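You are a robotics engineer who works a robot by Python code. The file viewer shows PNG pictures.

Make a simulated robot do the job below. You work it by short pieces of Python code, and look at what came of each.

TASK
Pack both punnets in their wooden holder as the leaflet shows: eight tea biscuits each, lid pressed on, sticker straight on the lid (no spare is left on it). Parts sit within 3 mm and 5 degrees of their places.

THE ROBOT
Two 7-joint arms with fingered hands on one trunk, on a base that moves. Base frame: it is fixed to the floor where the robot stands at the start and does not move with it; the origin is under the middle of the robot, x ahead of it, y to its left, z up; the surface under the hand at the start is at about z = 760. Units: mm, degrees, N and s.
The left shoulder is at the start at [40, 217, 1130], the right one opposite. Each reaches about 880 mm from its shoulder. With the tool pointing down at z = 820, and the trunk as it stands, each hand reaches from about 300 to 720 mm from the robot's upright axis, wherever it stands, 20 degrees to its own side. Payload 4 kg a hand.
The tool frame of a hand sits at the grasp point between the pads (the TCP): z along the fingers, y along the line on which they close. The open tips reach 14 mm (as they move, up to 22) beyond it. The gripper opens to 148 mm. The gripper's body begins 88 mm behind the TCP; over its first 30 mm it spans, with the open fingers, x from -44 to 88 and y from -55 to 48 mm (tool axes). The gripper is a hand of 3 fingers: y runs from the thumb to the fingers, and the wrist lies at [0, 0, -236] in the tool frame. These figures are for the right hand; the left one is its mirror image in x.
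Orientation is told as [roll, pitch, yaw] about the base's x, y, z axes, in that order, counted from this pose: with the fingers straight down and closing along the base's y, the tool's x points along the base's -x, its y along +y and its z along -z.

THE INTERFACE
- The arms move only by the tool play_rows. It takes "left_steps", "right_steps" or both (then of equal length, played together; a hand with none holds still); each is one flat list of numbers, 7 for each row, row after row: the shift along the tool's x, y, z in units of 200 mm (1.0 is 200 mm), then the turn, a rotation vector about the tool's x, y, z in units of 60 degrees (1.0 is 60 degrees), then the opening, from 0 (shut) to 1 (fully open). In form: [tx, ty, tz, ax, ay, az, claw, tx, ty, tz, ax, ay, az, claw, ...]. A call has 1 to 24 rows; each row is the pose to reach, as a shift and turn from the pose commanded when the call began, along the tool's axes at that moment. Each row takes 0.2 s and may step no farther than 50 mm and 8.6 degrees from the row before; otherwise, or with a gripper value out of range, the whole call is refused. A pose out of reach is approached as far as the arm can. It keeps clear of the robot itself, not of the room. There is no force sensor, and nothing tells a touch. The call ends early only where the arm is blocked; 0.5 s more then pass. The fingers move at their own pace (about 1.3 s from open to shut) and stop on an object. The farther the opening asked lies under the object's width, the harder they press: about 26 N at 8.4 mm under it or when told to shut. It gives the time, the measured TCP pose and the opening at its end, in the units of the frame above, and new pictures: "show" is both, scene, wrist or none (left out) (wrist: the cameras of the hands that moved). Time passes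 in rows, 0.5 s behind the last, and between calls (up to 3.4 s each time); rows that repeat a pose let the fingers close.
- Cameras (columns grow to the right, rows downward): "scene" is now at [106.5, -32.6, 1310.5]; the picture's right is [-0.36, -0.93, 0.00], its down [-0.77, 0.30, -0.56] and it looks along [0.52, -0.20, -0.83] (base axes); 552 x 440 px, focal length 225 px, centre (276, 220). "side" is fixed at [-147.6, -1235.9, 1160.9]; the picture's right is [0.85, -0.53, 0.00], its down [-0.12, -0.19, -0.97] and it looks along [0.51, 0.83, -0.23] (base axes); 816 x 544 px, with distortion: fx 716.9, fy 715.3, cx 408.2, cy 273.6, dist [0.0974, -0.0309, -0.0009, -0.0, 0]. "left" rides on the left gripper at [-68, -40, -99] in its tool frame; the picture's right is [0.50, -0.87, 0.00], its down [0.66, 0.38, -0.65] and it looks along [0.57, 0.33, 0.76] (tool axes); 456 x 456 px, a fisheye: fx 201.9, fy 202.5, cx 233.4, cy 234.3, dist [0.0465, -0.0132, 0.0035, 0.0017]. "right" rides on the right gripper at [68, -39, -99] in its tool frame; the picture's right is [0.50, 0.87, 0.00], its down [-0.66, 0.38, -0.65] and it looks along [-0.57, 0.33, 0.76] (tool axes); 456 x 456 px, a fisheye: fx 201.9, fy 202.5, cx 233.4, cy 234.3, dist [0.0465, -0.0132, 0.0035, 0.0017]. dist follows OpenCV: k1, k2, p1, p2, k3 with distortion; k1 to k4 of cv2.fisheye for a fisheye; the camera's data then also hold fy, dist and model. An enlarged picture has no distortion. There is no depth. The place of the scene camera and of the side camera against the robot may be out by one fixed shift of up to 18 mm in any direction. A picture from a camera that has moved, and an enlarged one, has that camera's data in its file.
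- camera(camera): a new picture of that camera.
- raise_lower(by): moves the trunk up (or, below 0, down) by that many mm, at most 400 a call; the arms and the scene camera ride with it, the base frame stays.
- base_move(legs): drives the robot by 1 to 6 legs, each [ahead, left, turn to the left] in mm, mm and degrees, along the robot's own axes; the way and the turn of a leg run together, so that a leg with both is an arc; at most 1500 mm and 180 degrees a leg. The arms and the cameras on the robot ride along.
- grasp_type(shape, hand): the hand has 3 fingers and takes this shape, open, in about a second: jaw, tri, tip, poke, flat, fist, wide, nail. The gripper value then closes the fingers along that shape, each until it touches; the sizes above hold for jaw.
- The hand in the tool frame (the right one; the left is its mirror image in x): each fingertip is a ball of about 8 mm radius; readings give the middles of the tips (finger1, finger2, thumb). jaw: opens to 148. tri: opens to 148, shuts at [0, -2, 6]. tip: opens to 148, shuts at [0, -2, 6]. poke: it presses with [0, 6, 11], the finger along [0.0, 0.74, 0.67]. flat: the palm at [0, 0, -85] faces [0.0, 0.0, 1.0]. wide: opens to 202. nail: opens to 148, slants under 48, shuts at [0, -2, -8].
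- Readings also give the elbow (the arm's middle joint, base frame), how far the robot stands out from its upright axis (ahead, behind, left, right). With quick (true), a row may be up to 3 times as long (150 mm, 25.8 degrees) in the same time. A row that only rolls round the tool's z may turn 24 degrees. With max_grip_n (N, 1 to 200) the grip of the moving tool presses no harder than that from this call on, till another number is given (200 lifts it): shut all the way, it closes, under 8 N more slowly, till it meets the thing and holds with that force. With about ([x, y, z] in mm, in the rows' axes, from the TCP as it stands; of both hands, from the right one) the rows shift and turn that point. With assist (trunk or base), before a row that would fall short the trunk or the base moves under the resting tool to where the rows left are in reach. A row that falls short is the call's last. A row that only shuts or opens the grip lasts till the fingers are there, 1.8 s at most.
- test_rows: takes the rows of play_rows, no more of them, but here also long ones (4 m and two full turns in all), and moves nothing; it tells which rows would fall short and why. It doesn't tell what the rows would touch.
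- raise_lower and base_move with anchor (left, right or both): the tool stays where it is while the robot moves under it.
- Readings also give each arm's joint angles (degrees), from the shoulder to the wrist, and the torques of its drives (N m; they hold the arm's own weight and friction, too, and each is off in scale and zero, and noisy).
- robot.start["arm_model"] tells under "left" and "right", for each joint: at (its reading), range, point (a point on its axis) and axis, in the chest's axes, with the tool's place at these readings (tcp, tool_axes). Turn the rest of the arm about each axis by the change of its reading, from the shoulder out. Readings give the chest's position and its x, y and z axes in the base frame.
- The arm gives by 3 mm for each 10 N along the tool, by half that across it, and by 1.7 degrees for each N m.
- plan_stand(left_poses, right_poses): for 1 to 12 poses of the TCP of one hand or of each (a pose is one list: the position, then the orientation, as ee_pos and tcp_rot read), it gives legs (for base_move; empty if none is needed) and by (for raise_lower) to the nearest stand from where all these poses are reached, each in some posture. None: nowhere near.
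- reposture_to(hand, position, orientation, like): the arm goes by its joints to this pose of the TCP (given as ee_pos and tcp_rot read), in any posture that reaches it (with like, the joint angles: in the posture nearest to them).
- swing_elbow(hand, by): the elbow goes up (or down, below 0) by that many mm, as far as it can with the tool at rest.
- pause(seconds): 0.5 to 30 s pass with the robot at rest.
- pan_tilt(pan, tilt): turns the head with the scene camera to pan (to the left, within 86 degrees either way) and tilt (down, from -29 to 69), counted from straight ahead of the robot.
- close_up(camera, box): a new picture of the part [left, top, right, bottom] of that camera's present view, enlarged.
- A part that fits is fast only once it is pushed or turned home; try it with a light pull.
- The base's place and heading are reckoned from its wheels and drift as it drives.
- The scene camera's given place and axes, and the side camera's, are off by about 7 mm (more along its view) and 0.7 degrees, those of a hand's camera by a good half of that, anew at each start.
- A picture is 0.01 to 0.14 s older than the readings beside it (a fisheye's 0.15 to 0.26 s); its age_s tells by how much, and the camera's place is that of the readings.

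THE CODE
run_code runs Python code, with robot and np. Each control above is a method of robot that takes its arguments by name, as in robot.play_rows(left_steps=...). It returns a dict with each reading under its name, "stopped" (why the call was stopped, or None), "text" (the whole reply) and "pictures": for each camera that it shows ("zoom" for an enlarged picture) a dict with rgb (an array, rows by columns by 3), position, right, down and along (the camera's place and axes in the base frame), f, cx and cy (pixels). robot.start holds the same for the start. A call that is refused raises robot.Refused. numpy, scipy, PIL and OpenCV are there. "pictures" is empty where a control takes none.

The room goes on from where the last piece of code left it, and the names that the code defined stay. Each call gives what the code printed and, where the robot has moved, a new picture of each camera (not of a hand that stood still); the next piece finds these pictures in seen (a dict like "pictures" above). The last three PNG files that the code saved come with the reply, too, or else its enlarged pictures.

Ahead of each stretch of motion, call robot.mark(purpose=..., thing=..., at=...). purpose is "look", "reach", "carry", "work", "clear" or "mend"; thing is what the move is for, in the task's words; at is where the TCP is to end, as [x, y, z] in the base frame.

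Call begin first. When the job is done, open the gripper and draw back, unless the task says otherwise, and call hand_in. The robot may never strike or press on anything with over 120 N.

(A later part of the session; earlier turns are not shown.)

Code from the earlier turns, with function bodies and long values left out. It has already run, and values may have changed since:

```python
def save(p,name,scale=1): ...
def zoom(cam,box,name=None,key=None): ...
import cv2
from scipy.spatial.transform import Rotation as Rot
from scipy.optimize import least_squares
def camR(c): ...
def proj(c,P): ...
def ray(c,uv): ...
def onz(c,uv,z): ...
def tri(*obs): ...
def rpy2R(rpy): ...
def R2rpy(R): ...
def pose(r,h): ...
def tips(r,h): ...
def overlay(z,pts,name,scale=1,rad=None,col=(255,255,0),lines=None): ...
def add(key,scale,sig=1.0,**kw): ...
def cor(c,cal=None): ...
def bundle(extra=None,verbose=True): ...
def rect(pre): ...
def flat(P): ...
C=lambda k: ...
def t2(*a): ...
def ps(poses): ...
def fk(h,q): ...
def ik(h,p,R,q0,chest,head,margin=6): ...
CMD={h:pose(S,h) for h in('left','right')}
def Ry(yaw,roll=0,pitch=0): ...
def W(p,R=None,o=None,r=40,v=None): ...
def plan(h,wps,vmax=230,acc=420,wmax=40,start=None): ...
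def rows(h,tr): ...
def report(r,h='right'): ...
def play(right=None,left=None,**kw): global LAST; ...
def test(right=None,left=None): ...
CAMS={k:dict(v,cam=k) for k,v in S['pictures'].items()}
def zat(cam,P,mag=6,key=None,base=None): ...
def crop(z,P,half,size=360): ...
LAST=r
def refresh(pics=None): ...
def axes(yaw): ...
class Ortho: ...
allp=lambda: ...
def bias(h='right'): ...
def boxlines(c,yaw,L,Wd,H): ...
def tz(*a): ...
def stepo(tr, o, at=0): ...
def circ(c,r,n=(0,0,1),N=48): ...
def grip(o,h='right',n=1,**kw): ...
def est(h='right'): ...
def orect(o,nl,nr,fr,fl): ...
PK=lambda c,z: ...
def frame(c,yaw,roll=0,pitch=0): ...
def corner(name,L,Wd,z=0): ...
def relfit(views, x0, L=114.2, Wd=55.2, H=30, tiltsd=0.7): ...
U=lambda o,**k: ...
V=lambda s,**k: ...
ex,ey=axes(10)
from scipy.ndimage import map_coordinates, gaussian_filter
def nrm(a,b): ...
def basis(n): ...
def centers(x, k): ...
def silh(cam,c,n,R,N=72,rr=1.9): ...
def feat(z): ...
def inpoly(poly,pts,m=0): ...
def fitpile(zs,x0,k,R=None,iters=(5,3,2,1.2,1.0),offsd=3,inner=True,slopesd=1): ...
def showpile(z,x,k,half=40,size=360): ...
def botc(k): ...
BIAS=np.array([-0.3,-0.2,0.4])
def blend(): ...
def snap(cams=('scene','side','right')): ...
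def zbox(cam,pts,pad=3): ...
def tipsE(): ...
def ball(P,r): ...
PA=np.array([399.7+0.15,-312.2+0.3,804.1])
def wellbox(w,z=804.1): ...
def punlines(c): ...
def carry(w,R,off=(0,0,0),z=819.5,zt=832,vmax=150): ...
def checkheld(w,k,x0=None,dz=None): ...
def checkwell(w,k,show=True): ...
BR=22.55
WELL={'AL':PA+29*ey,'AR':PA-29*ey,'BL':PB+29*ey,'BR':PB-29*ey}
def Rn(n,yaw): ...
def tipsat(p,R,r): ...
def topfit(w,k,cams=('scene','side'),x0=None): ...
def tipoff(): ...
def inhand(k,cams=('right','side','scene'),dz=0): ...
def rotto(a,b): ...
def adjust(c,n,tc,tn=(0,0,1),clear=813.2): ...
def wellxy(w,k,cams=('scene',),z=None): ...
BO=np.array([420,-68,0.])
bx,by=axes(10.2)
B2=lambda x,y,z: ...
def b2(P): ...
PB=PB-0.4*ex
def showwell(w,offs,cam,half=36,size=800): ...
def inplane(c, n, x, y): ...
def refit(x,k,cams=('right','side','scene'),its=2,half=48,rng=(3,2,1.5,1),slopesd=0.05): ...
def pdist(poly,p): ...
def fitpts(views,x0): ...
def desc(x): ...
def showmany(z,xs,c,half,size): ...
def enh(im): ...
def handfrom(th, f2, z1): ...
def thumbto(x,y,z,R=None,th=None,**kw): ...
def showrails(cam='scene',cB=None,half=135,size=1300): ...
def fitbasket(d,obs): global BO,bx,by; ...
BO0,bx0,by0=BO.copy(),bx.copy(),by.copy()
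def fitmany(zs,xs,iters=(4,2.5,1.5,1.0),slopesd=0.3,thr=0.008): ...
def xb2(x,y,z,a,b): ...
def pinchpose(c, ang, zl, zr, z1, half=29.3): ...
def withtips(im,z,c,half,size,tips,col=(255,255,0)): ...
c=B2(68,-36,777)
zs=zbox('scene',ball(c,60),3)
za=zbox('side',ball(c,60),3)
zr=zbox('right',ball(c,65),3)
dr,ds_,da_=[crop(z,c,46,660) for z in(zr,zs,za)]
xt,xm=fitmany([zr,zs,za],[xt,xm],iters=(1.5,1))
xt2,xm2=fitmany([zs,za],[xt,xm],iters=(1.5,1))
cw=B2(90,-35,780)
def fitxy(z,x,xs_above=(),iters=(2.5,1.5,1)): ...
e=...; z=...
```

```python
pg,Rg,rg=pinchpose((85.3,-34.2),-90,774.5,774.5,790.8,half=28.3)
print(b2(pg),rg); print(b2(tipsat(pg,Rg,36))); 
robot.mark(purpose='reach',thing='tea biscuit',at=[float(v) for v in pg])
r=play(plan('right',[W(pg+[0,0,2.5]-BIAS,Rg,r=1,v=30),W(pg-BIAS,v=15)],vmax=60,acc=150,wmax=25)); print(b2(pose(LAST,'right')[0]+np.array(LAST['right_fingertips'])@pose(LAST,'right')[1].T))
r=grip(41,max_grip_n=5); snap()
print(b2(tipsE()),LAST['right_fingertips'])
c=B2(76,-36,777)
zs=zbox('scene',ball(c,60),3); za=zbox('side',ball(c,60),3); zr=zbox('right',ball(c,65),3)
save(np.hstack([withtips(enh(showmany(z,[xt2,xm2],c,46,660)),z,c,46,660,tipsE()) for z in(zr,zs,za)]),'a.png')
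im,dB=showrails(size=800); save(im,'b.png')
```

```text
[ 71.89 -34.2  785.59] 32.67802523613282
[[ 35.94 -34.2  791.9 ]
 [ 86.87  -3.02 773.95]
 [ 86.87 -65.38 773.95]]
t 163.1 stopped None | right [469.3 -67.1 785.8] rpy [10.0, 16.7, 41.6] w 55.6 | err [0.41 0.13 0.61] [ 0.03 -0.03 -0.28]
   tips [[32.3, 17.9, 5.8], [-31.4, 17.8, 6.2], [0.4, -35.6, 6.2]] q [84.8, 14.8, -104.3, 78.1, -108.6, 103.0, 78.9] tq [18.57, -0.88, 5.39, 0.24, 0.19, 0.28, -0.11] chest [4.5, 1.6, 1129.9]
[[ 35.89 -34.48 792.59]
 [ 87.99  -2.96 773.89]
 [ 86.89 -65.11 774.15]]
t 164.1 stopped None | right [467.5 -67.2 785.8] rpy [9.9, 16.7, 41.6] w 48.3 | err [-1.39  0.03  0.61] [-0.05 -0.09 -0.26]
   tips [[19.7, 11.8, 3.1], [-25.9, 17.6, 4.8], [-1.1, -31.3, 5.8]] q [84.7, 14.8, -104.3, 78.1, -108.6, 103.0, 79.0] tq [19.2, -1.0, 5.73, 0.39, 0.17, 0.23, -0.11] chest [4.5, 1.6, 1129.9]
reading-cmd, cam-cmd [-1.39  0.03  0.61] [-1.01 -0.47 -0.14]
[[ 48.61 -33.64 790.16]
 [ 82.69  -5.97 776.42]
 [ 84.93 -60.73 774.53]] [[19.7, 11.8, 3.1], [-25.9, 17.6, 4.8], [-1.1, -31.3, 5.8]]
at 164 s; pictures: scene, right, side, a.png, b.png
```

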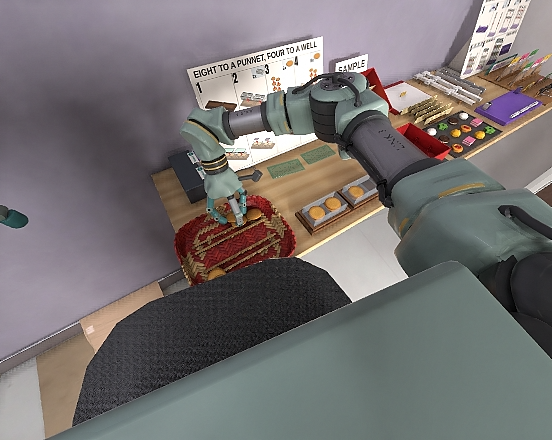

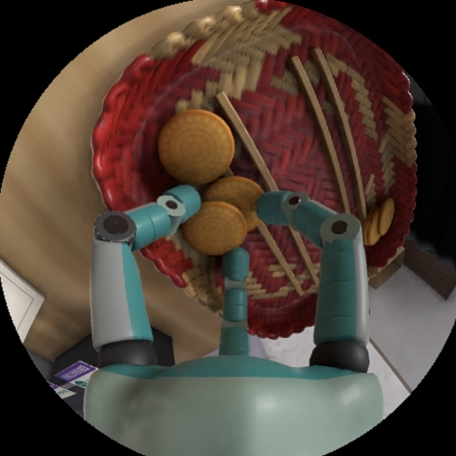

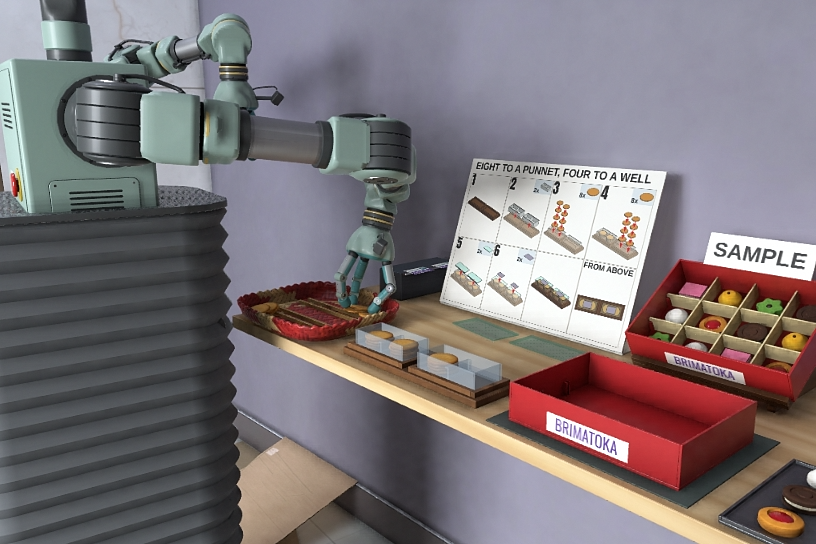

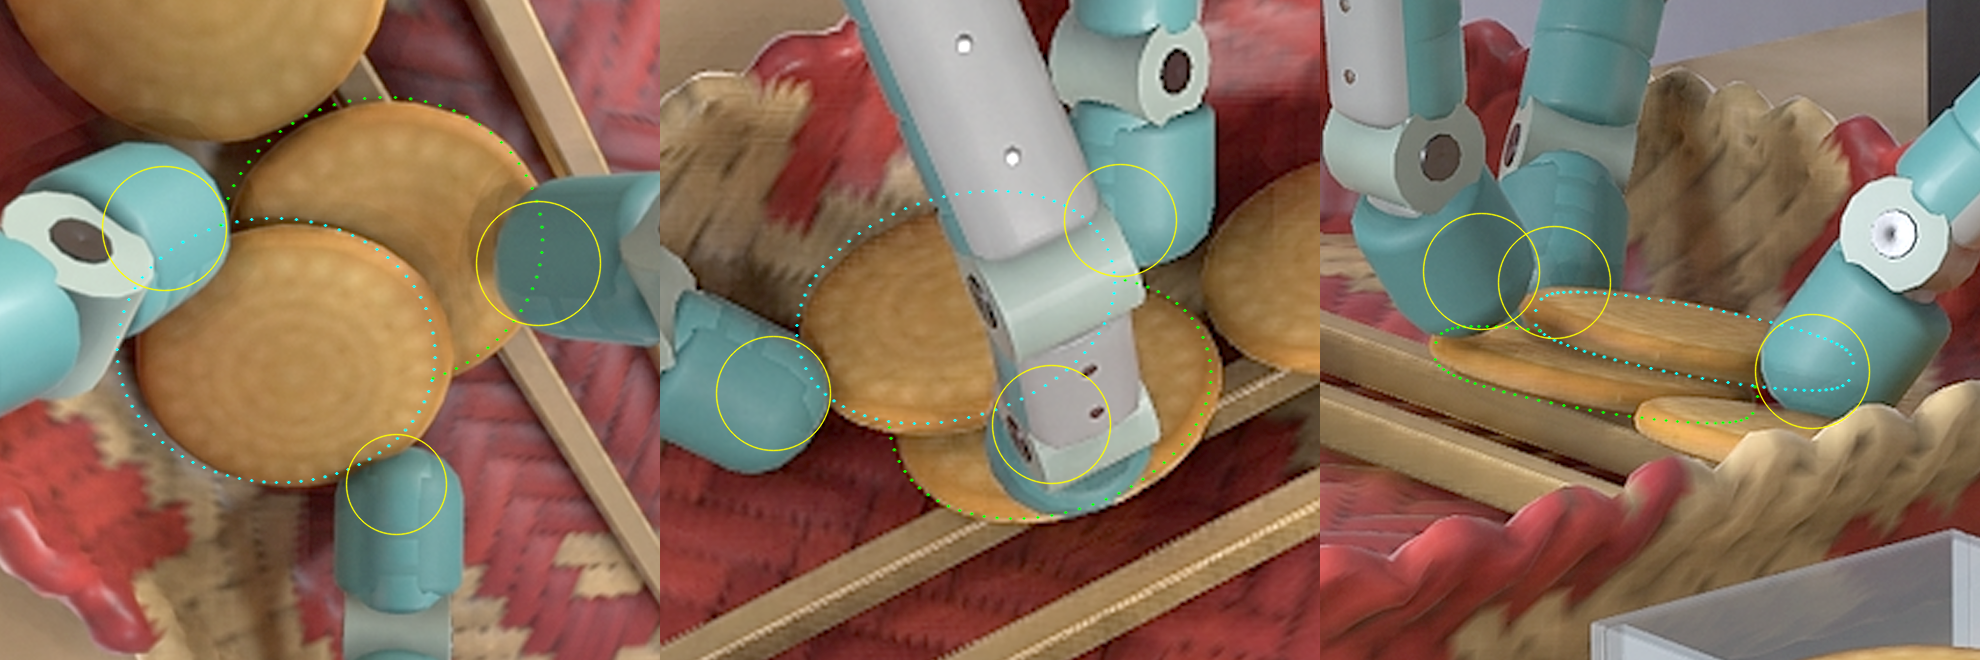

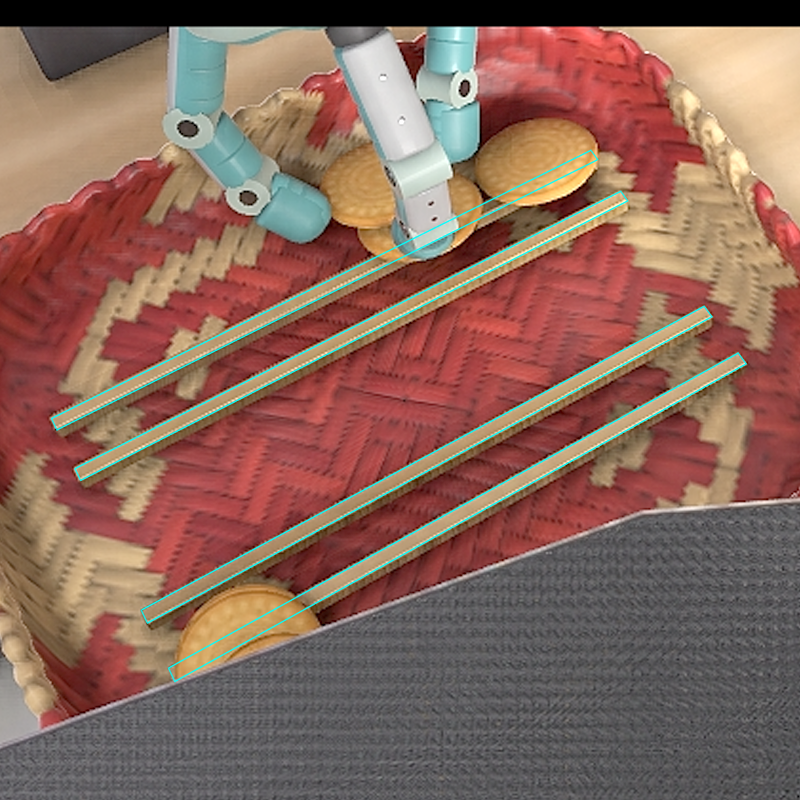

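```python
p0=CMD['right'][0]
robot.mark(purpose='carry',thing='tea biscuit',at=[float(v) for v in p0+[0,0,9]])
r=play(plan('right',[W(p0+[0,0,9]-2*bx,v=18)],vmax=40,acc=100)); snap()
print(b2(tipsE()),LAST['right_fingertips'])
c=B2(76,-36,781)
zs=zbox('scene',ball(c,60),3); za=zbox('side',ball(c,60),3); zr=zbox('right',ball(c,65),3)
save(np.hstack([withtips(enh(crop(z,c,46,660)['rgb']),z,c,46,660,tipsE()) for z in(zr,zs,za)]),'a.png')
```

```text
t 165.4 stopped None | right [466.8 -68.7 793.5] rpy [10.0, 16.7, 41.6] w 48.3 | err [-0.12 -1.11 -0.69] [ 0.03 -0.03 -0.28]
   tips [[19.7, 11.8, 3.1], [-26.9, 17.7, 5.4], [-1.1, -31.3, 5.8]] q [85.6, 15.2, -104.1, 79.2, -108.4, 103.6, 79.3] tq [19.85, -0.31, 5.89, 0.67, 0.18, 0.27, -0.05] chest [4.5, 1.6, 1129.9]
reading-cmd, cam-cmd [-0.12 -1.11 -0.69] [0.58 0.66 0.02]
[[ 47.54 -33.81 798.8 ]
 [ 82.19  -5.55 784.22]
 [ 83.85 -60.9  783.12]] [[19.7, 11.8, 3.1], [-26.9, 17.7, 5.4], [-1.1, -31.3, 5.8]]
at 165 s; pictures: scene, right, side, a.png
```

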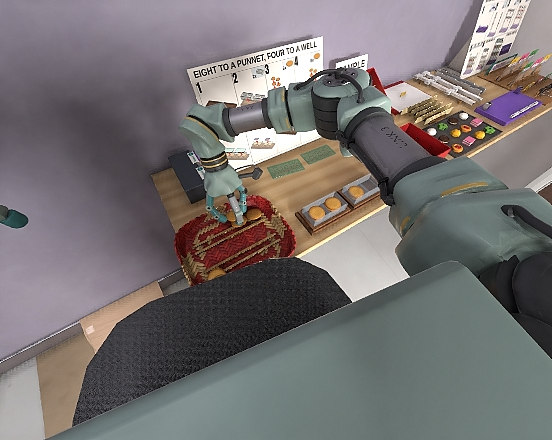

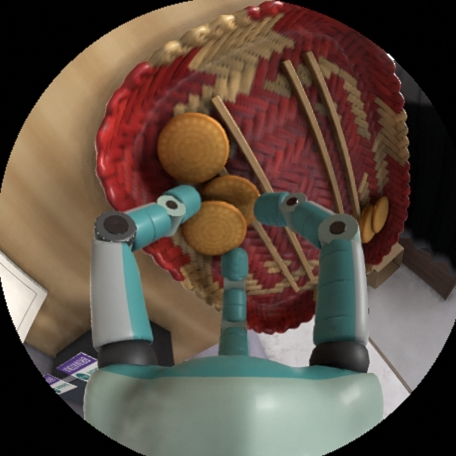

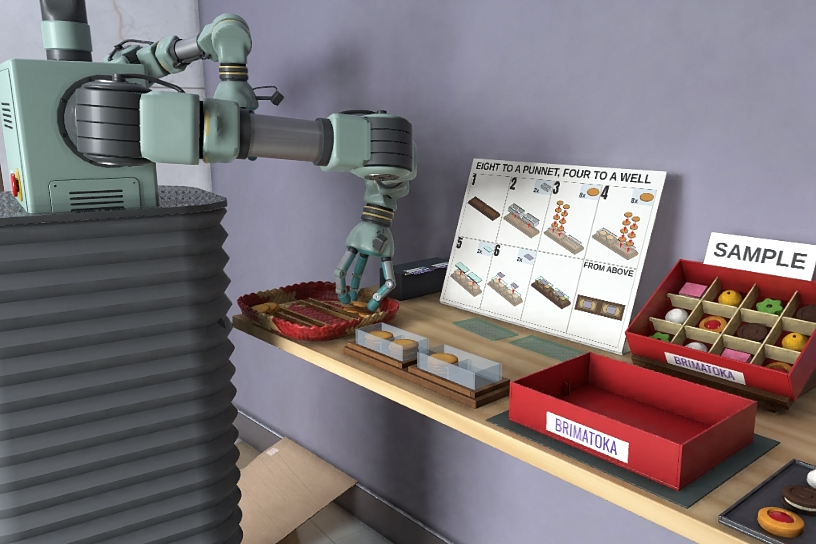

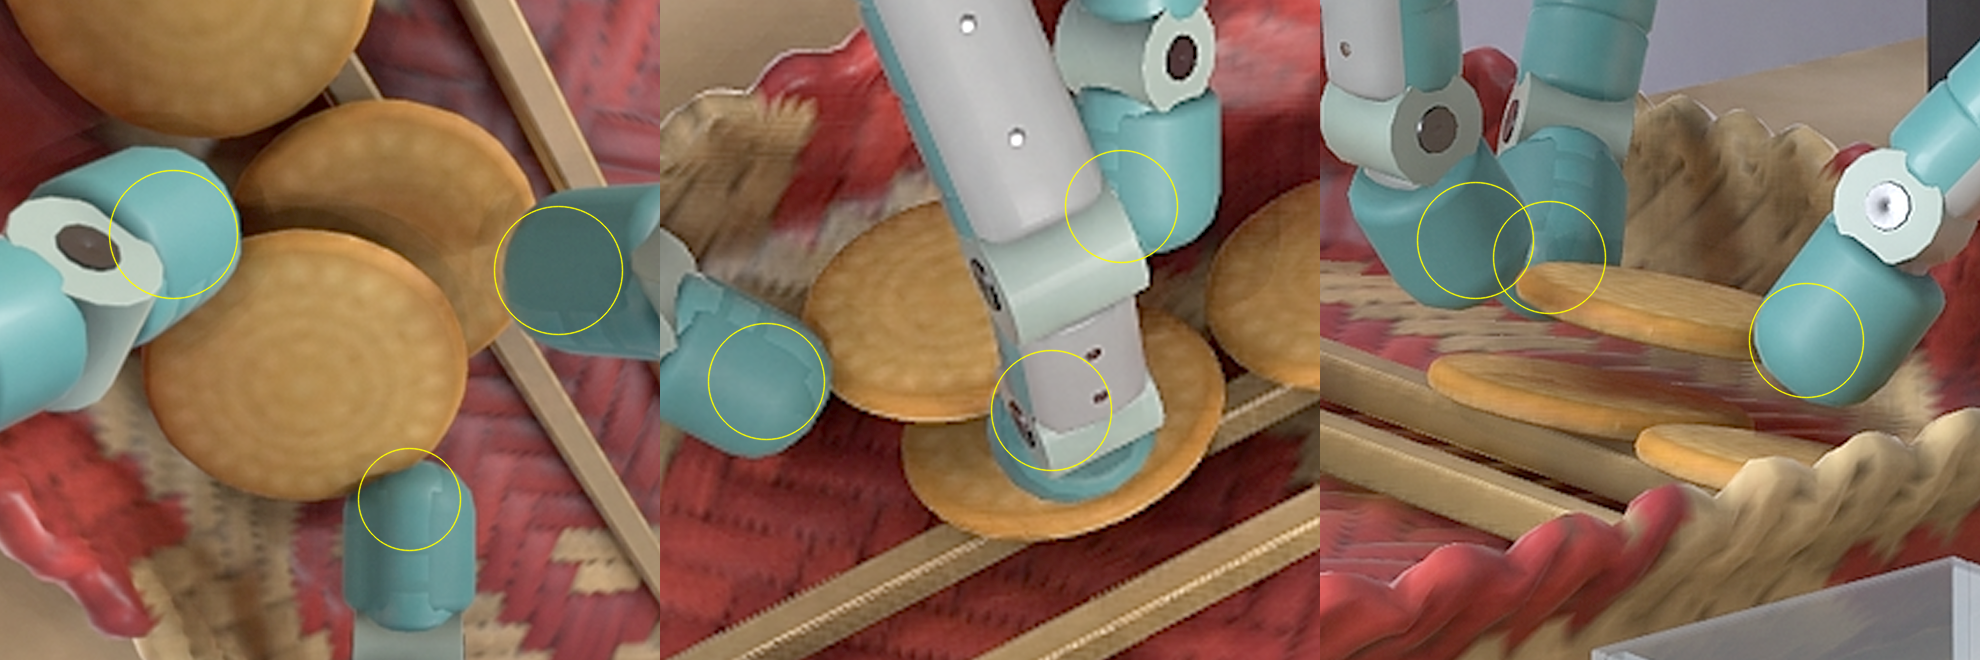

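```python
t=tipsE(); m=(t[1]+t[2])/2
xh,=fitmany([zr,zs,za],[np.array([*(m-[0,0,1.5]-1.5*bx),xt2[3],xt2[4]])],iters=(3,2,1.5,1))
xh2,=fitmany([zs,za],[xh],iters=(1.5,1))
def held(x):
    c,R=CAMS['right']['tcp'],CAMS['right']['R']; return R.T@(x[:3]-c),R.T@nrm(x[3],x[4])
off,nt=held(xh); print('in hand',off,nt,held(xh2))
p,R=CMD['right']; Rl=rotto(R@nt,np.array([0,0,1.]))@R
print(Rot.from_matrix(Rl@np.diag([-1,1,-1])).as_euler('xyz',degrees=True))
cd=B2(72,-42,826); p1=cd-Rl@off
tgt=np.array([*(WELL['BR']-1.0*ex)[:2],812.])-Rl@off
test(plan('right',[W(p1-BIAS,Rl),W(tgt+[0,0,14]-BIAS),W(tgt-BIAS)]))
robot.mark(purpose='carry',thing='tea biscuit',at=[float(v) for v in tgt])
r=play(plan('right',[W(p1-BIAS,Rl,v=60)],vmax=70,acc=150,wmax=25)); snap()
print(LAST['right_fingertips'])
zs=zbox('scene',ball(cd,50),3); za=zbox('side',ball(cd,50),3); zr=zbox('right',ball(cd,50),3)
xh,=fitmany([zr,zs,za],[np.array([*cd,0,0])],iters=(3,2,1.5,1)); print('in hand',held(xh))
save(np.hstack([withtips(enh(showmany(z,[xh],cd,42,640)),z,cd,42,640,tipsE()) for z in(zr,zs,za)]),'a.png')
```

```text
[ 82.6 -32.1 781.4] normal(basket) 0.284 -0.038 tilt 16.0 (0.2, 102)
[ 81.3 -34.5 782. ] normal(basket) 0.272 -0.025 tilt 15.3 (0.08, 58)
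in hand [-14.9   -6.05   7.89] [ 0.07 -0.   -1.  ] (array([-12.44,  -7.36,   7.76]), array([ 0.07,  0.02, -1.  ]))
[-0.    4.06 40.06]
14 rows: every row is in reach
right fingertips at the last pose, as now bent (base frame): [[392.0, -495.0, 819.0], [424.0, -461.0, 813.0], [435.0, -516.0, 814.0]]
t 167.1 stopped None | right [455.5 -79.9 834.4] rpy [0.1, 4.3, 39.9] w 48.4 | err [-0.07 -0.45 -0.13] [-0.08  0.25 -0.17]
   tips [[19.7, 11.8, 3.1], [-28.2, 16.1, 4.8], [0.2, -33.3, 6.7]] q [90.5, 23.1, -101.7, 102.8, -119.6, 98.3, 99.5] tq [18.23, 0.32, 5.98, 0.81, -0.11, 0.13, -0.06] chest [4.4, 1.5, 1129.9]
reading-cmd, cam-cmd [-0.07 -0.45 -0.13] [-0.58 -0.61 -0.41]
[[19.7, 11.8, 3.1], [-28.2, 16.1, 4.8], [0.2, -33.3, 6.7]]
[ 72.3 -42.7 825.5] normal(basket) -0.006 0.005 tilt 0.5 (0.14, 98)
in hand (array([-15.02,  -6.65,   7.88]), array([ 0.08,  0.01, -1.  ]))
at 167 s; pictures: scene, right, side, a.png
```

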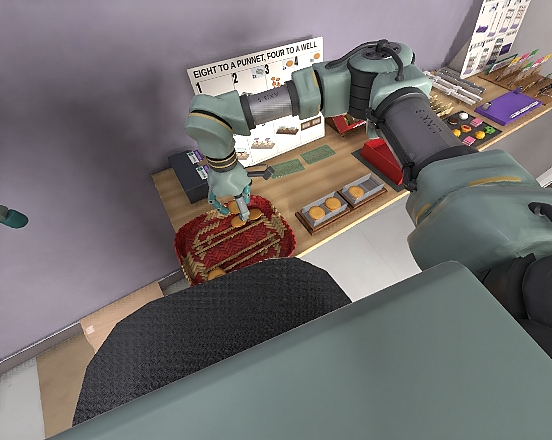

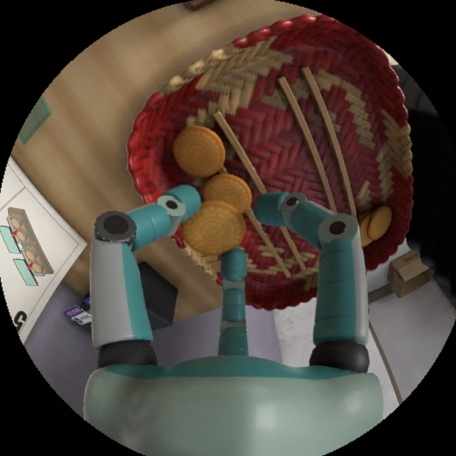

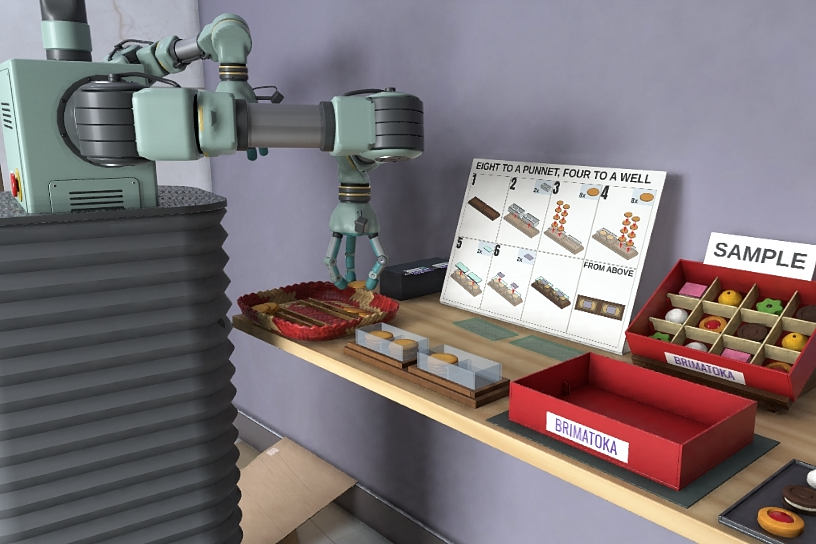

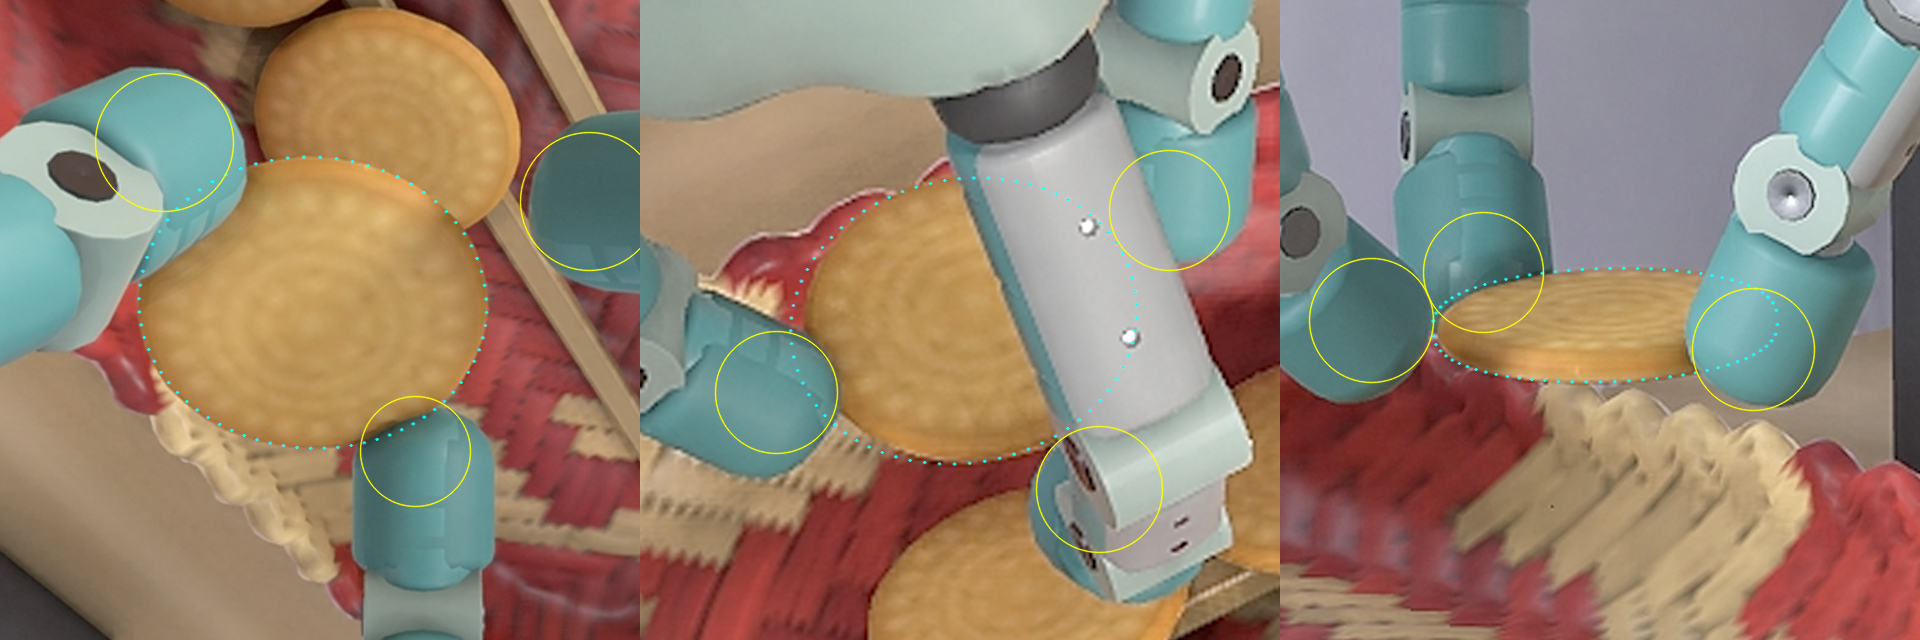

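```python
off=np.array([-13.8,-7.6,7.9]); Rl=CMD['right'][1]
tgt=np.array([*(WELL['BR']-1.0*ex)[:2],812.])-Rl@off
robot.mark(purpose='carry',thing='tea biscuit',at=[float(v) for v in tgt])
r=play(plan('right',[W(tgt+[0,0,14]-BIAS,r=12),W(tgt-BIAS,v=45)],vmax=150,acc=280)); snap()
print(LAST['right_fingertips'],tipsE()[:,2])
def wellview(w,x,half=46,size=640,cams=('right','scene','side')):
    ims=[]; P=PA if w[0]=='A' else PB
    for cam in cams:
        z=ZZ[cam]; d=crop(z,x[:3],half,size); im=enh(showmany(z,[x],x[:3],half,size))
        for L in punlines(P):
            for a,b in zip(L[:-1],L[1:]):
                s=np.linspace(0,1,30)[:,None]; Q=a+(b-a)*s; Q=Q[(Q-cor(d)['position'])@cor(d)['along']>20]
                if len(Q)>1: cv2.polylines(im,[np.round((proj(cor(d),Q)-.5)*16).astype(np.int32)],False,(255,0,255),1,cv2.LINE_AA,4)
        ims.append(im)
    return np.hstack(ims)
def offw(w,x): d=x[:3]-WELL[w]; return f"off well {d@ex:.1f} {d@ey:.1f} z {x[2]:.1f} tilt {np.degrees(np.arctan(x[3:5])).round(1)}"
cd=np.array([*WELL['BR'][:2],812.]); ZZ={k:zbox(k,ball(cd,55),3) for k in('right','scene','side')}
xh,=fitmany(list(ZZ.values()),[np.array([*cd,0,0])],iters=(3,2,1.5,1)); print(offw('BR',xh))
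xh2,=fitmany([ZZ['scene'],ZZ['side']],[xh],iters=(2,1.5,1)); print(offw('BR',xh2))
for k in('right','scene'): x,e,n=fitxy(ZZ[k],xh2); print(k,offw('BR',x),e,n)
save(wellview('BR',xh2),'a.png')
```

```text
t 171.6 stopped None | right [ 413.3 -491.   820.3] rpy [0.0, 4.1, 39.9] w 48.3 | err [-1.35 -2.23 -0.16] [-0.03  0.03 -0.16]
   tips [[19.7, 11.8, 3.1], [-28.1, 15.8, 4.7], [0.3, -32.2, 6.1]] q [95.7, 74.1, -111.6, 98.3, -119.8, 92.6, 46.8] tq [11.36, -2.47, 6.17, 0.61, -0.15, 0.06, -0.07] chest [4.5, 0.4, 1133.5]
reading-cmd, cam-cmd [-1.35 -2.23 -0.16] [-1.94 -2.73  0.72]
[[19.7, 11.8, 3.1], [-28.1, 15.8, 4.7], [0.3, -32.2, 6.1]] [819.07 814.07 814.76]
[ -42.9 -439.   811.3] normal(basket) -0.005 -0.001 tilt 0.3 (0.15, 120)
off well -1.6 0.1 z 811.3 tilt [-0.3 -0.1]
[ -43.4 -438.9  811.4] normal(basket) -0.008 0.000 tilt 0.5 (0.08, 72)
off well -2.0 0.2 z 811.4 tilt [-0.5 -0.1]
right off well -1.4 0.0 z 811.4 tilt [-0.5 -0.1] 0.07211042008904125 49
scene off well -2.0 0.2 z 811.4 tilt [-0.5 -0.1] 0.11372962449226999 47
at 172 s; pictures: scene, right, side, a.png
```

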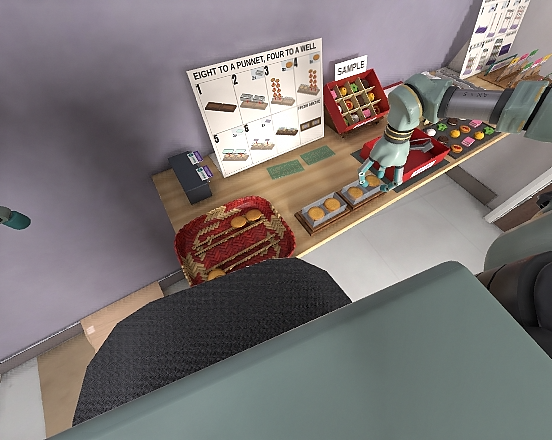

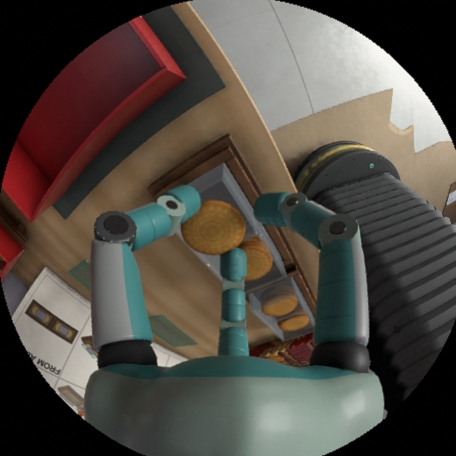

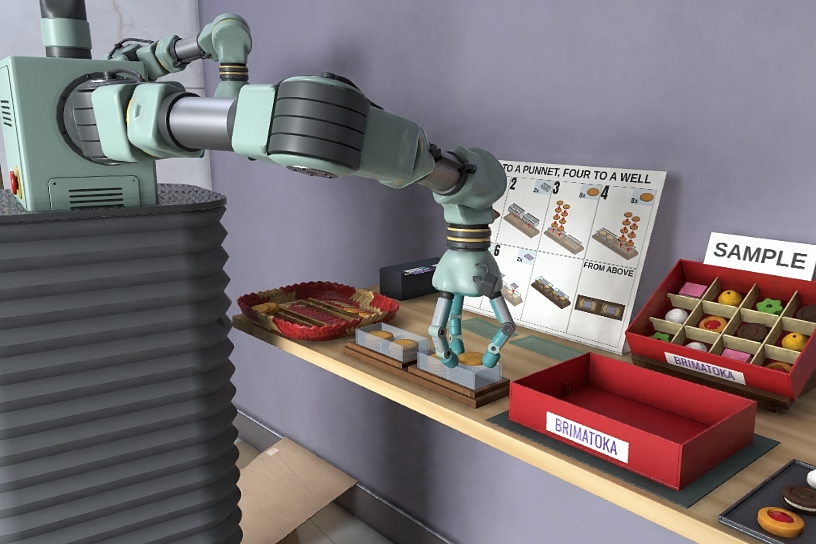

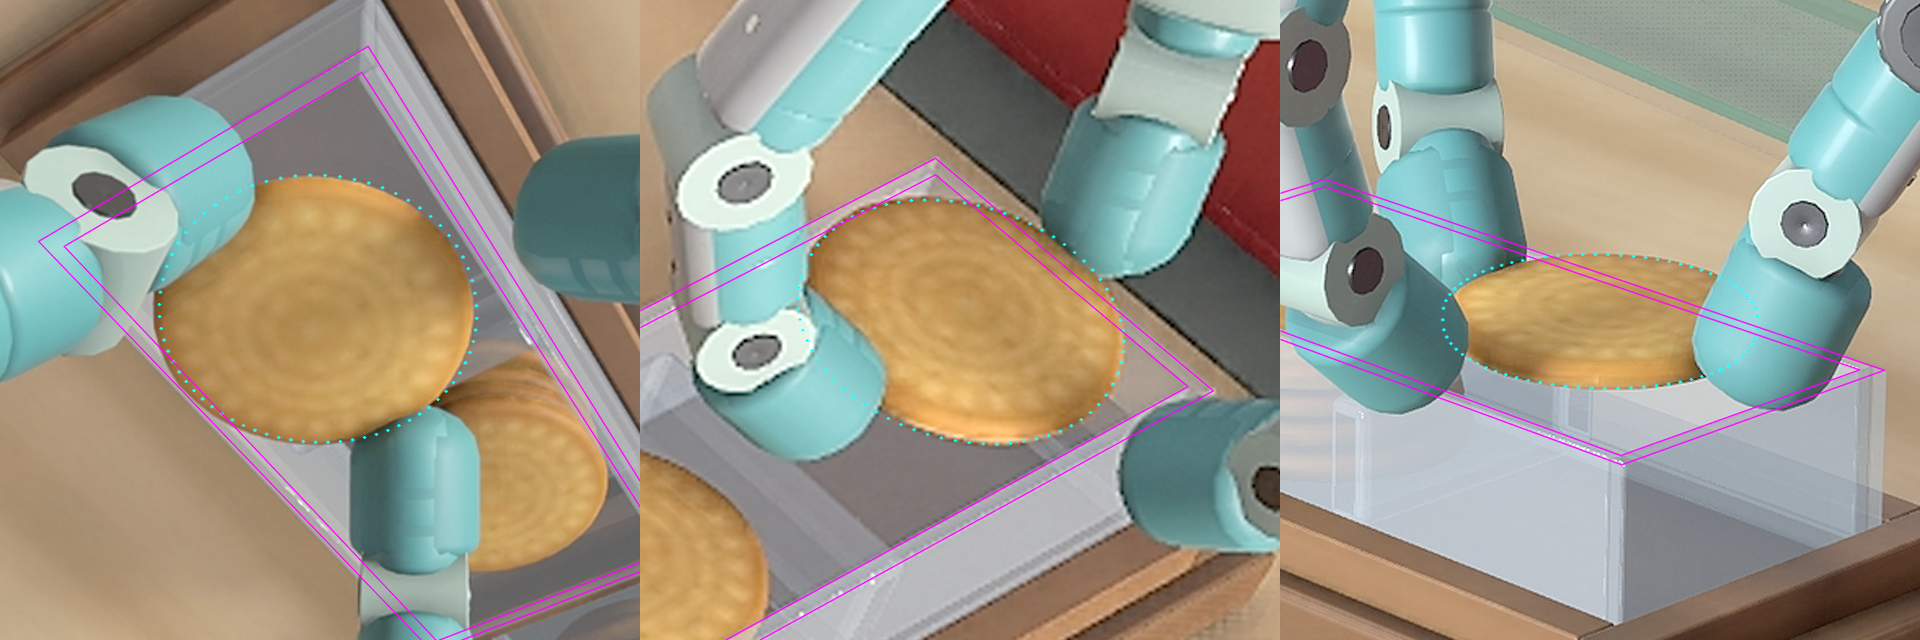

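```python
robot.mark(purpose='clear',thing='tea biscuit',at=[float(v) for v in CMD['right'][0]])
r=grip(58); snap()
im=wellxy('BR',1,cams=('scene','right'))
save(np.hstack([showwell('BR',[],c_,size=620) for c_ in('right','scene','side')]),'a.png'); save(im,'b.png')
c=B2(62,-60,775); zs=zbox('scene',ball(c,60),3); za=zbox('side',ball(c,60),3)
xm,xb=fitmany([zs,za],[xm2,xb2(60,-85,773.8,.28,0)],iters=(4,2.5,1.5,1))
save(np.hstack([enh(showmany(z,[xm,xb],c,60,800)) for z in(zs,za)]),'c.png')
```

```text
t 172.7 stopped None | right [ 415.4 -488.8  819. ] rpy [0.0, 4.1, 39.9] w 58.0 | err [ 0.75 -0.03 -1.46] [-0.03  0.03 -0.16]
   tips [[28.9, 17.8, 5.5], [-31.0, 18.0, 5.5], [0.5, -36.5, 6.6]] q [95.6, 74.0, -111.5, 98.4, -119.8, 92.6, 47.0] tq [10.75, -1.89, 6.05, 0.17, -0.11, 0.01, -0.1] chest [4.5, 0.5, 1133.5]
reading-cmd, cam-cmd [ 0.75 -0.03 -1.46] [-0.6  -0.85 -0.91]
well BR biscuit 1 offset 0.4 -1.4 rms 0.23 54
[ 61.9 -39.3 774.2] normal(basket) 0.255 0.006 tilt 14.3 (0.17, 127)
[ 60.7 -86.5 774.5] normal(basket) 0.280 -0.015 tilt 15.7 (0.21, 88)
at 173 s; pictures: scene, right, side, a.png, b.png, c.png
```

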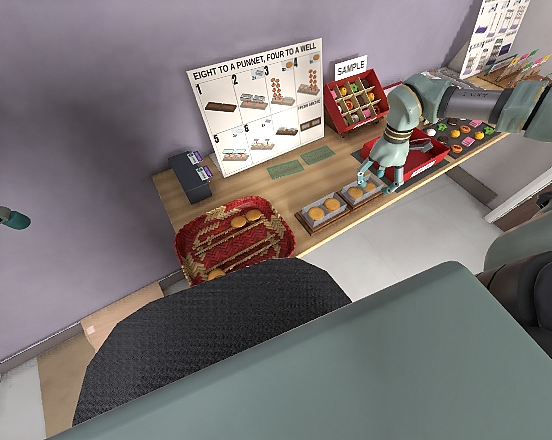

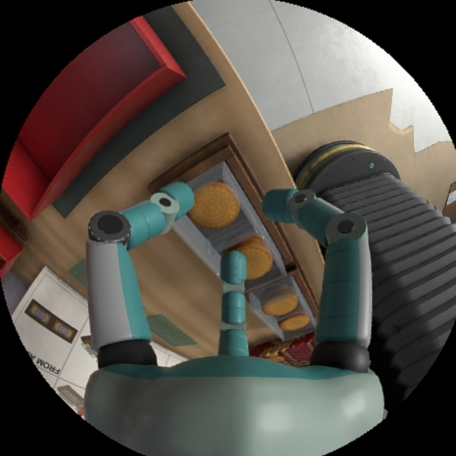

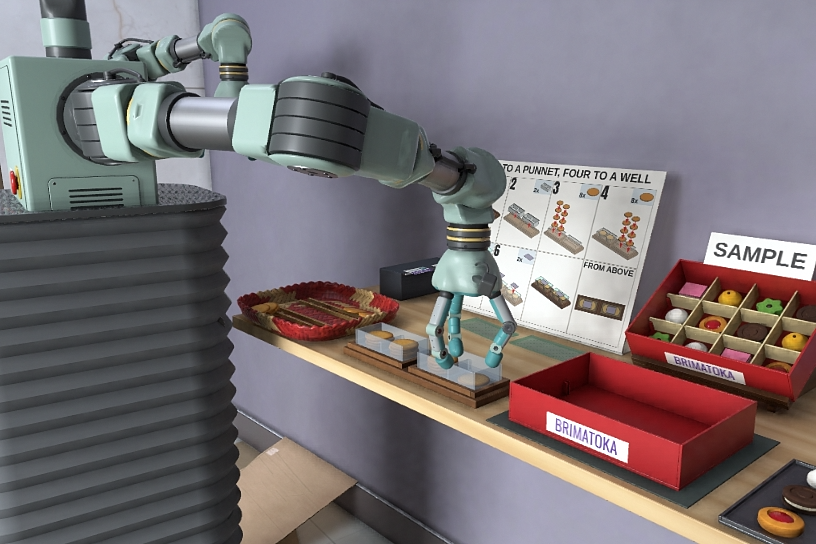

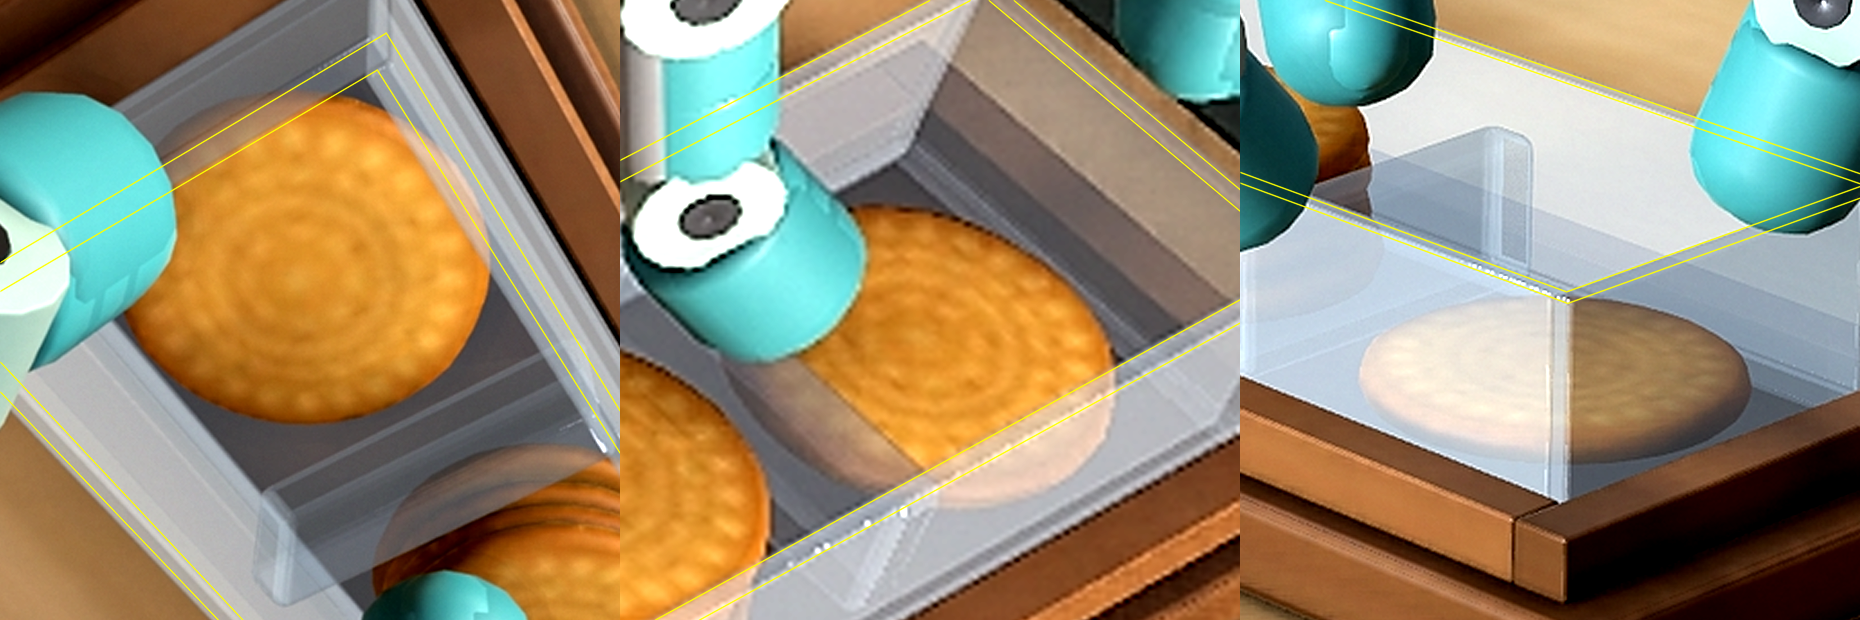

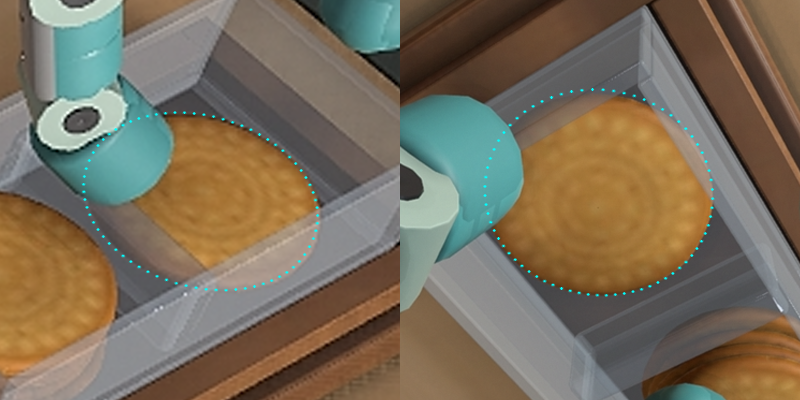

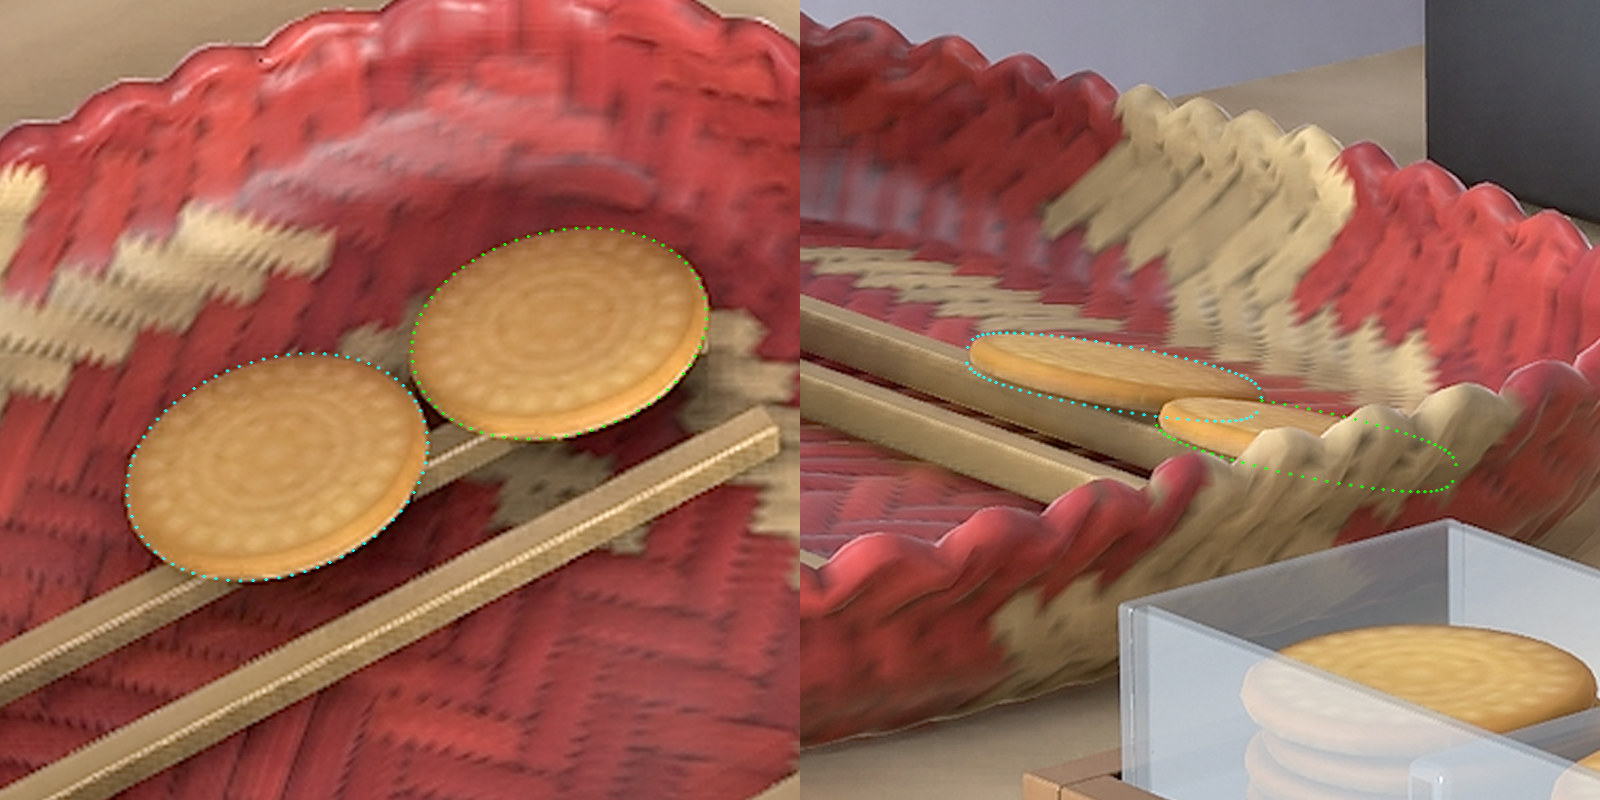

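```python
def Rcage(theta,zt,z2,z1,r):
    # hand orientation with the thumb at basket angle theta and the tips at the given heights; returns R and the height of the tips' middle
    a=np.radians([theta,theta+120,theta+240]); E=np.stack([np.cos(a),np.sin(a)],1); s=np.linalg.lstsq(np.c_[E*r,np.ones(3)],np.array([zt,z2,z1]),rcond=None)[0]
    n=-s[0]*bx-s[1]*by+np.array([0,0,1.]); yaw=theta+np.degrees(np.arctan2(bx[1],bx[0]))+90
    return Rn(n,yaw),s[2]
def cage(c,theta,zt,z2,z1,r=29):
    R,z=Rcage(theta,zt,z2,z1,r); return B2(c[0],c[1],z)-6*R[:,2],R
sh=BO0-BO; d=np.array([sh@bx,sh@by]); L=np.linalg.norm(d); d/=L; print(d,L)
Rp,_=Rcage(-47,786,792.5,792.5,37); THp=np.array([0,-37,6.])
def tp(s,z): return B2(2+d[0]*s,-2.5+d[1]*s,z)-Rp@THp
p0=CMD['right'][0]
pm_,Rm_=cage((62,-39.3),-45,775.6,775.6,780.8); hov=pm_+sh*33/L+[0,0,17]
wps=[W(p0+[0,0,16],r=14,v=80),W(tp(119,822)-BIAS,Rp,r=18),W(tp(121,786)-BIAS,r=4,v=70),W(tp(166,786)-BIAS,r=0,v=45)]
tr=plan('right',wps,vmax=200,acc=380)
tr2=plan('right',[W(tp(156,792)-BIAS,r=6),W(hov+[0,0,4]-BIAS,Rm_,r=4),W(hov-BIAS)],vmax=90,acc=250,start=tr[-1])
test(tr+tr2)
for p,R,o in (tr+tr2)[-22:]: print(b2(tipsat(p+BIAS,R,o/2+8)).round(0).tolist(),round(o))
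```

```text
[ 0.68 -0.73] 35.36687425588088
26 rows: every row is in reach
right fingertips at the last pose, as now bent (base frame): [[456.0, -109.0, 799.0], [490.0, -58.0, 792.0], [517.0, -115.0, 792.0]]
[[-63.0, -337.0, 832.0], [-9.0, -301.0, 829.0], [-5.0, -365.0, 828.0]] 58
[[-51.0, -300.0, 831.0], [1.0, -264.0, 829.0], [7.0, -327.0, 827.0]] 58
[[-40.0, -264.0, 831.0], [12.0, -226.0, 829.0], [19.0, -290.0, 826.0]] 58
[[-28.0, -228.0, 831.0], [23.0, -189.0, 829.0], [31.0, -253.0, 826.0]] 58
[[-17.0, -192.0, 830.0], [33.0, -152.0, 828.0], [43.0, -215.0, 825.0]] 58
[[-5.0, -156.0, 830.0], [44.0, -115.0, 828.0], [55.0, -178.0, 824.0]] 58
[[6.0, -120.0, 829.0], [54.0, -78.0, 828.0], [67.0, -140.0, 823.0]] 58
[[15.0, -92.0, 829.0], [62.0, -49.0, 828.0], [76.0, -112.0, 822.0]] 58
[[20.0, -78.0, 826.0], [67.0, -34.0, 826.0], [81.0, -96.0, 819.0]] 58
[[22.0, -72.0, 814.0], [69.0, -29.0, 814.0], [83.0, -91.0, 807.0]] 58
[[23.0, -73.0, 800.0], [70.0, -29.0, 800.0], [84.0, -91.0, 794.0]] 58
[[26.0, -76.0, 792.0], [73.0, -32.0, 792.0], [87.0, -95.0, 786.0]] 58
[[32.0, -82.0, 792.0], [79.0, -39.0, 792.0], [93.0, -101.0, 786.0]] 58
[[38.0, -89.0, 792.0], [85.0, -45.0, 792.0], [99.0, -107.0, 786.0]] 58
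[[44.0, -95.0, 792.0], [90.0, -52.0, 792.0], [105.0, -114.0, 786.0]] 58
[[50.0, -102.0, 792.0], [96.0, -58.0, 792.0], [111.0, -120.0, 786.0]] 58
[[54.0, -106.0, 792.0], [100.0, -62.0, 792.0], [115.0, -124.0, 786.0]] 58
[[52.0, -104.0, 794.0], [98.0, -60.0, 794.0], [113.0, -122.0, 788.0]] 58
[[47.0, -97.0, 799.0], [94.0, -52.0, 797.0], [109.0, -115.0, 793.0]] 58
[[48.0, -83.0, 801.0], [94.0, -38.0, 797.0], [110.0, -100.0, 795.0]] 58
[[49.0, -74.0, 802.0], [94.0, -28.0, 795.0], [110.0, -90.0, 795.0]] 58
[[49.0, -73.0, 799.0], [94.0, -28.0, 792.0], [110.0, -90.0, 792.0]] 58
at 173 s; pictures: scene, side
```

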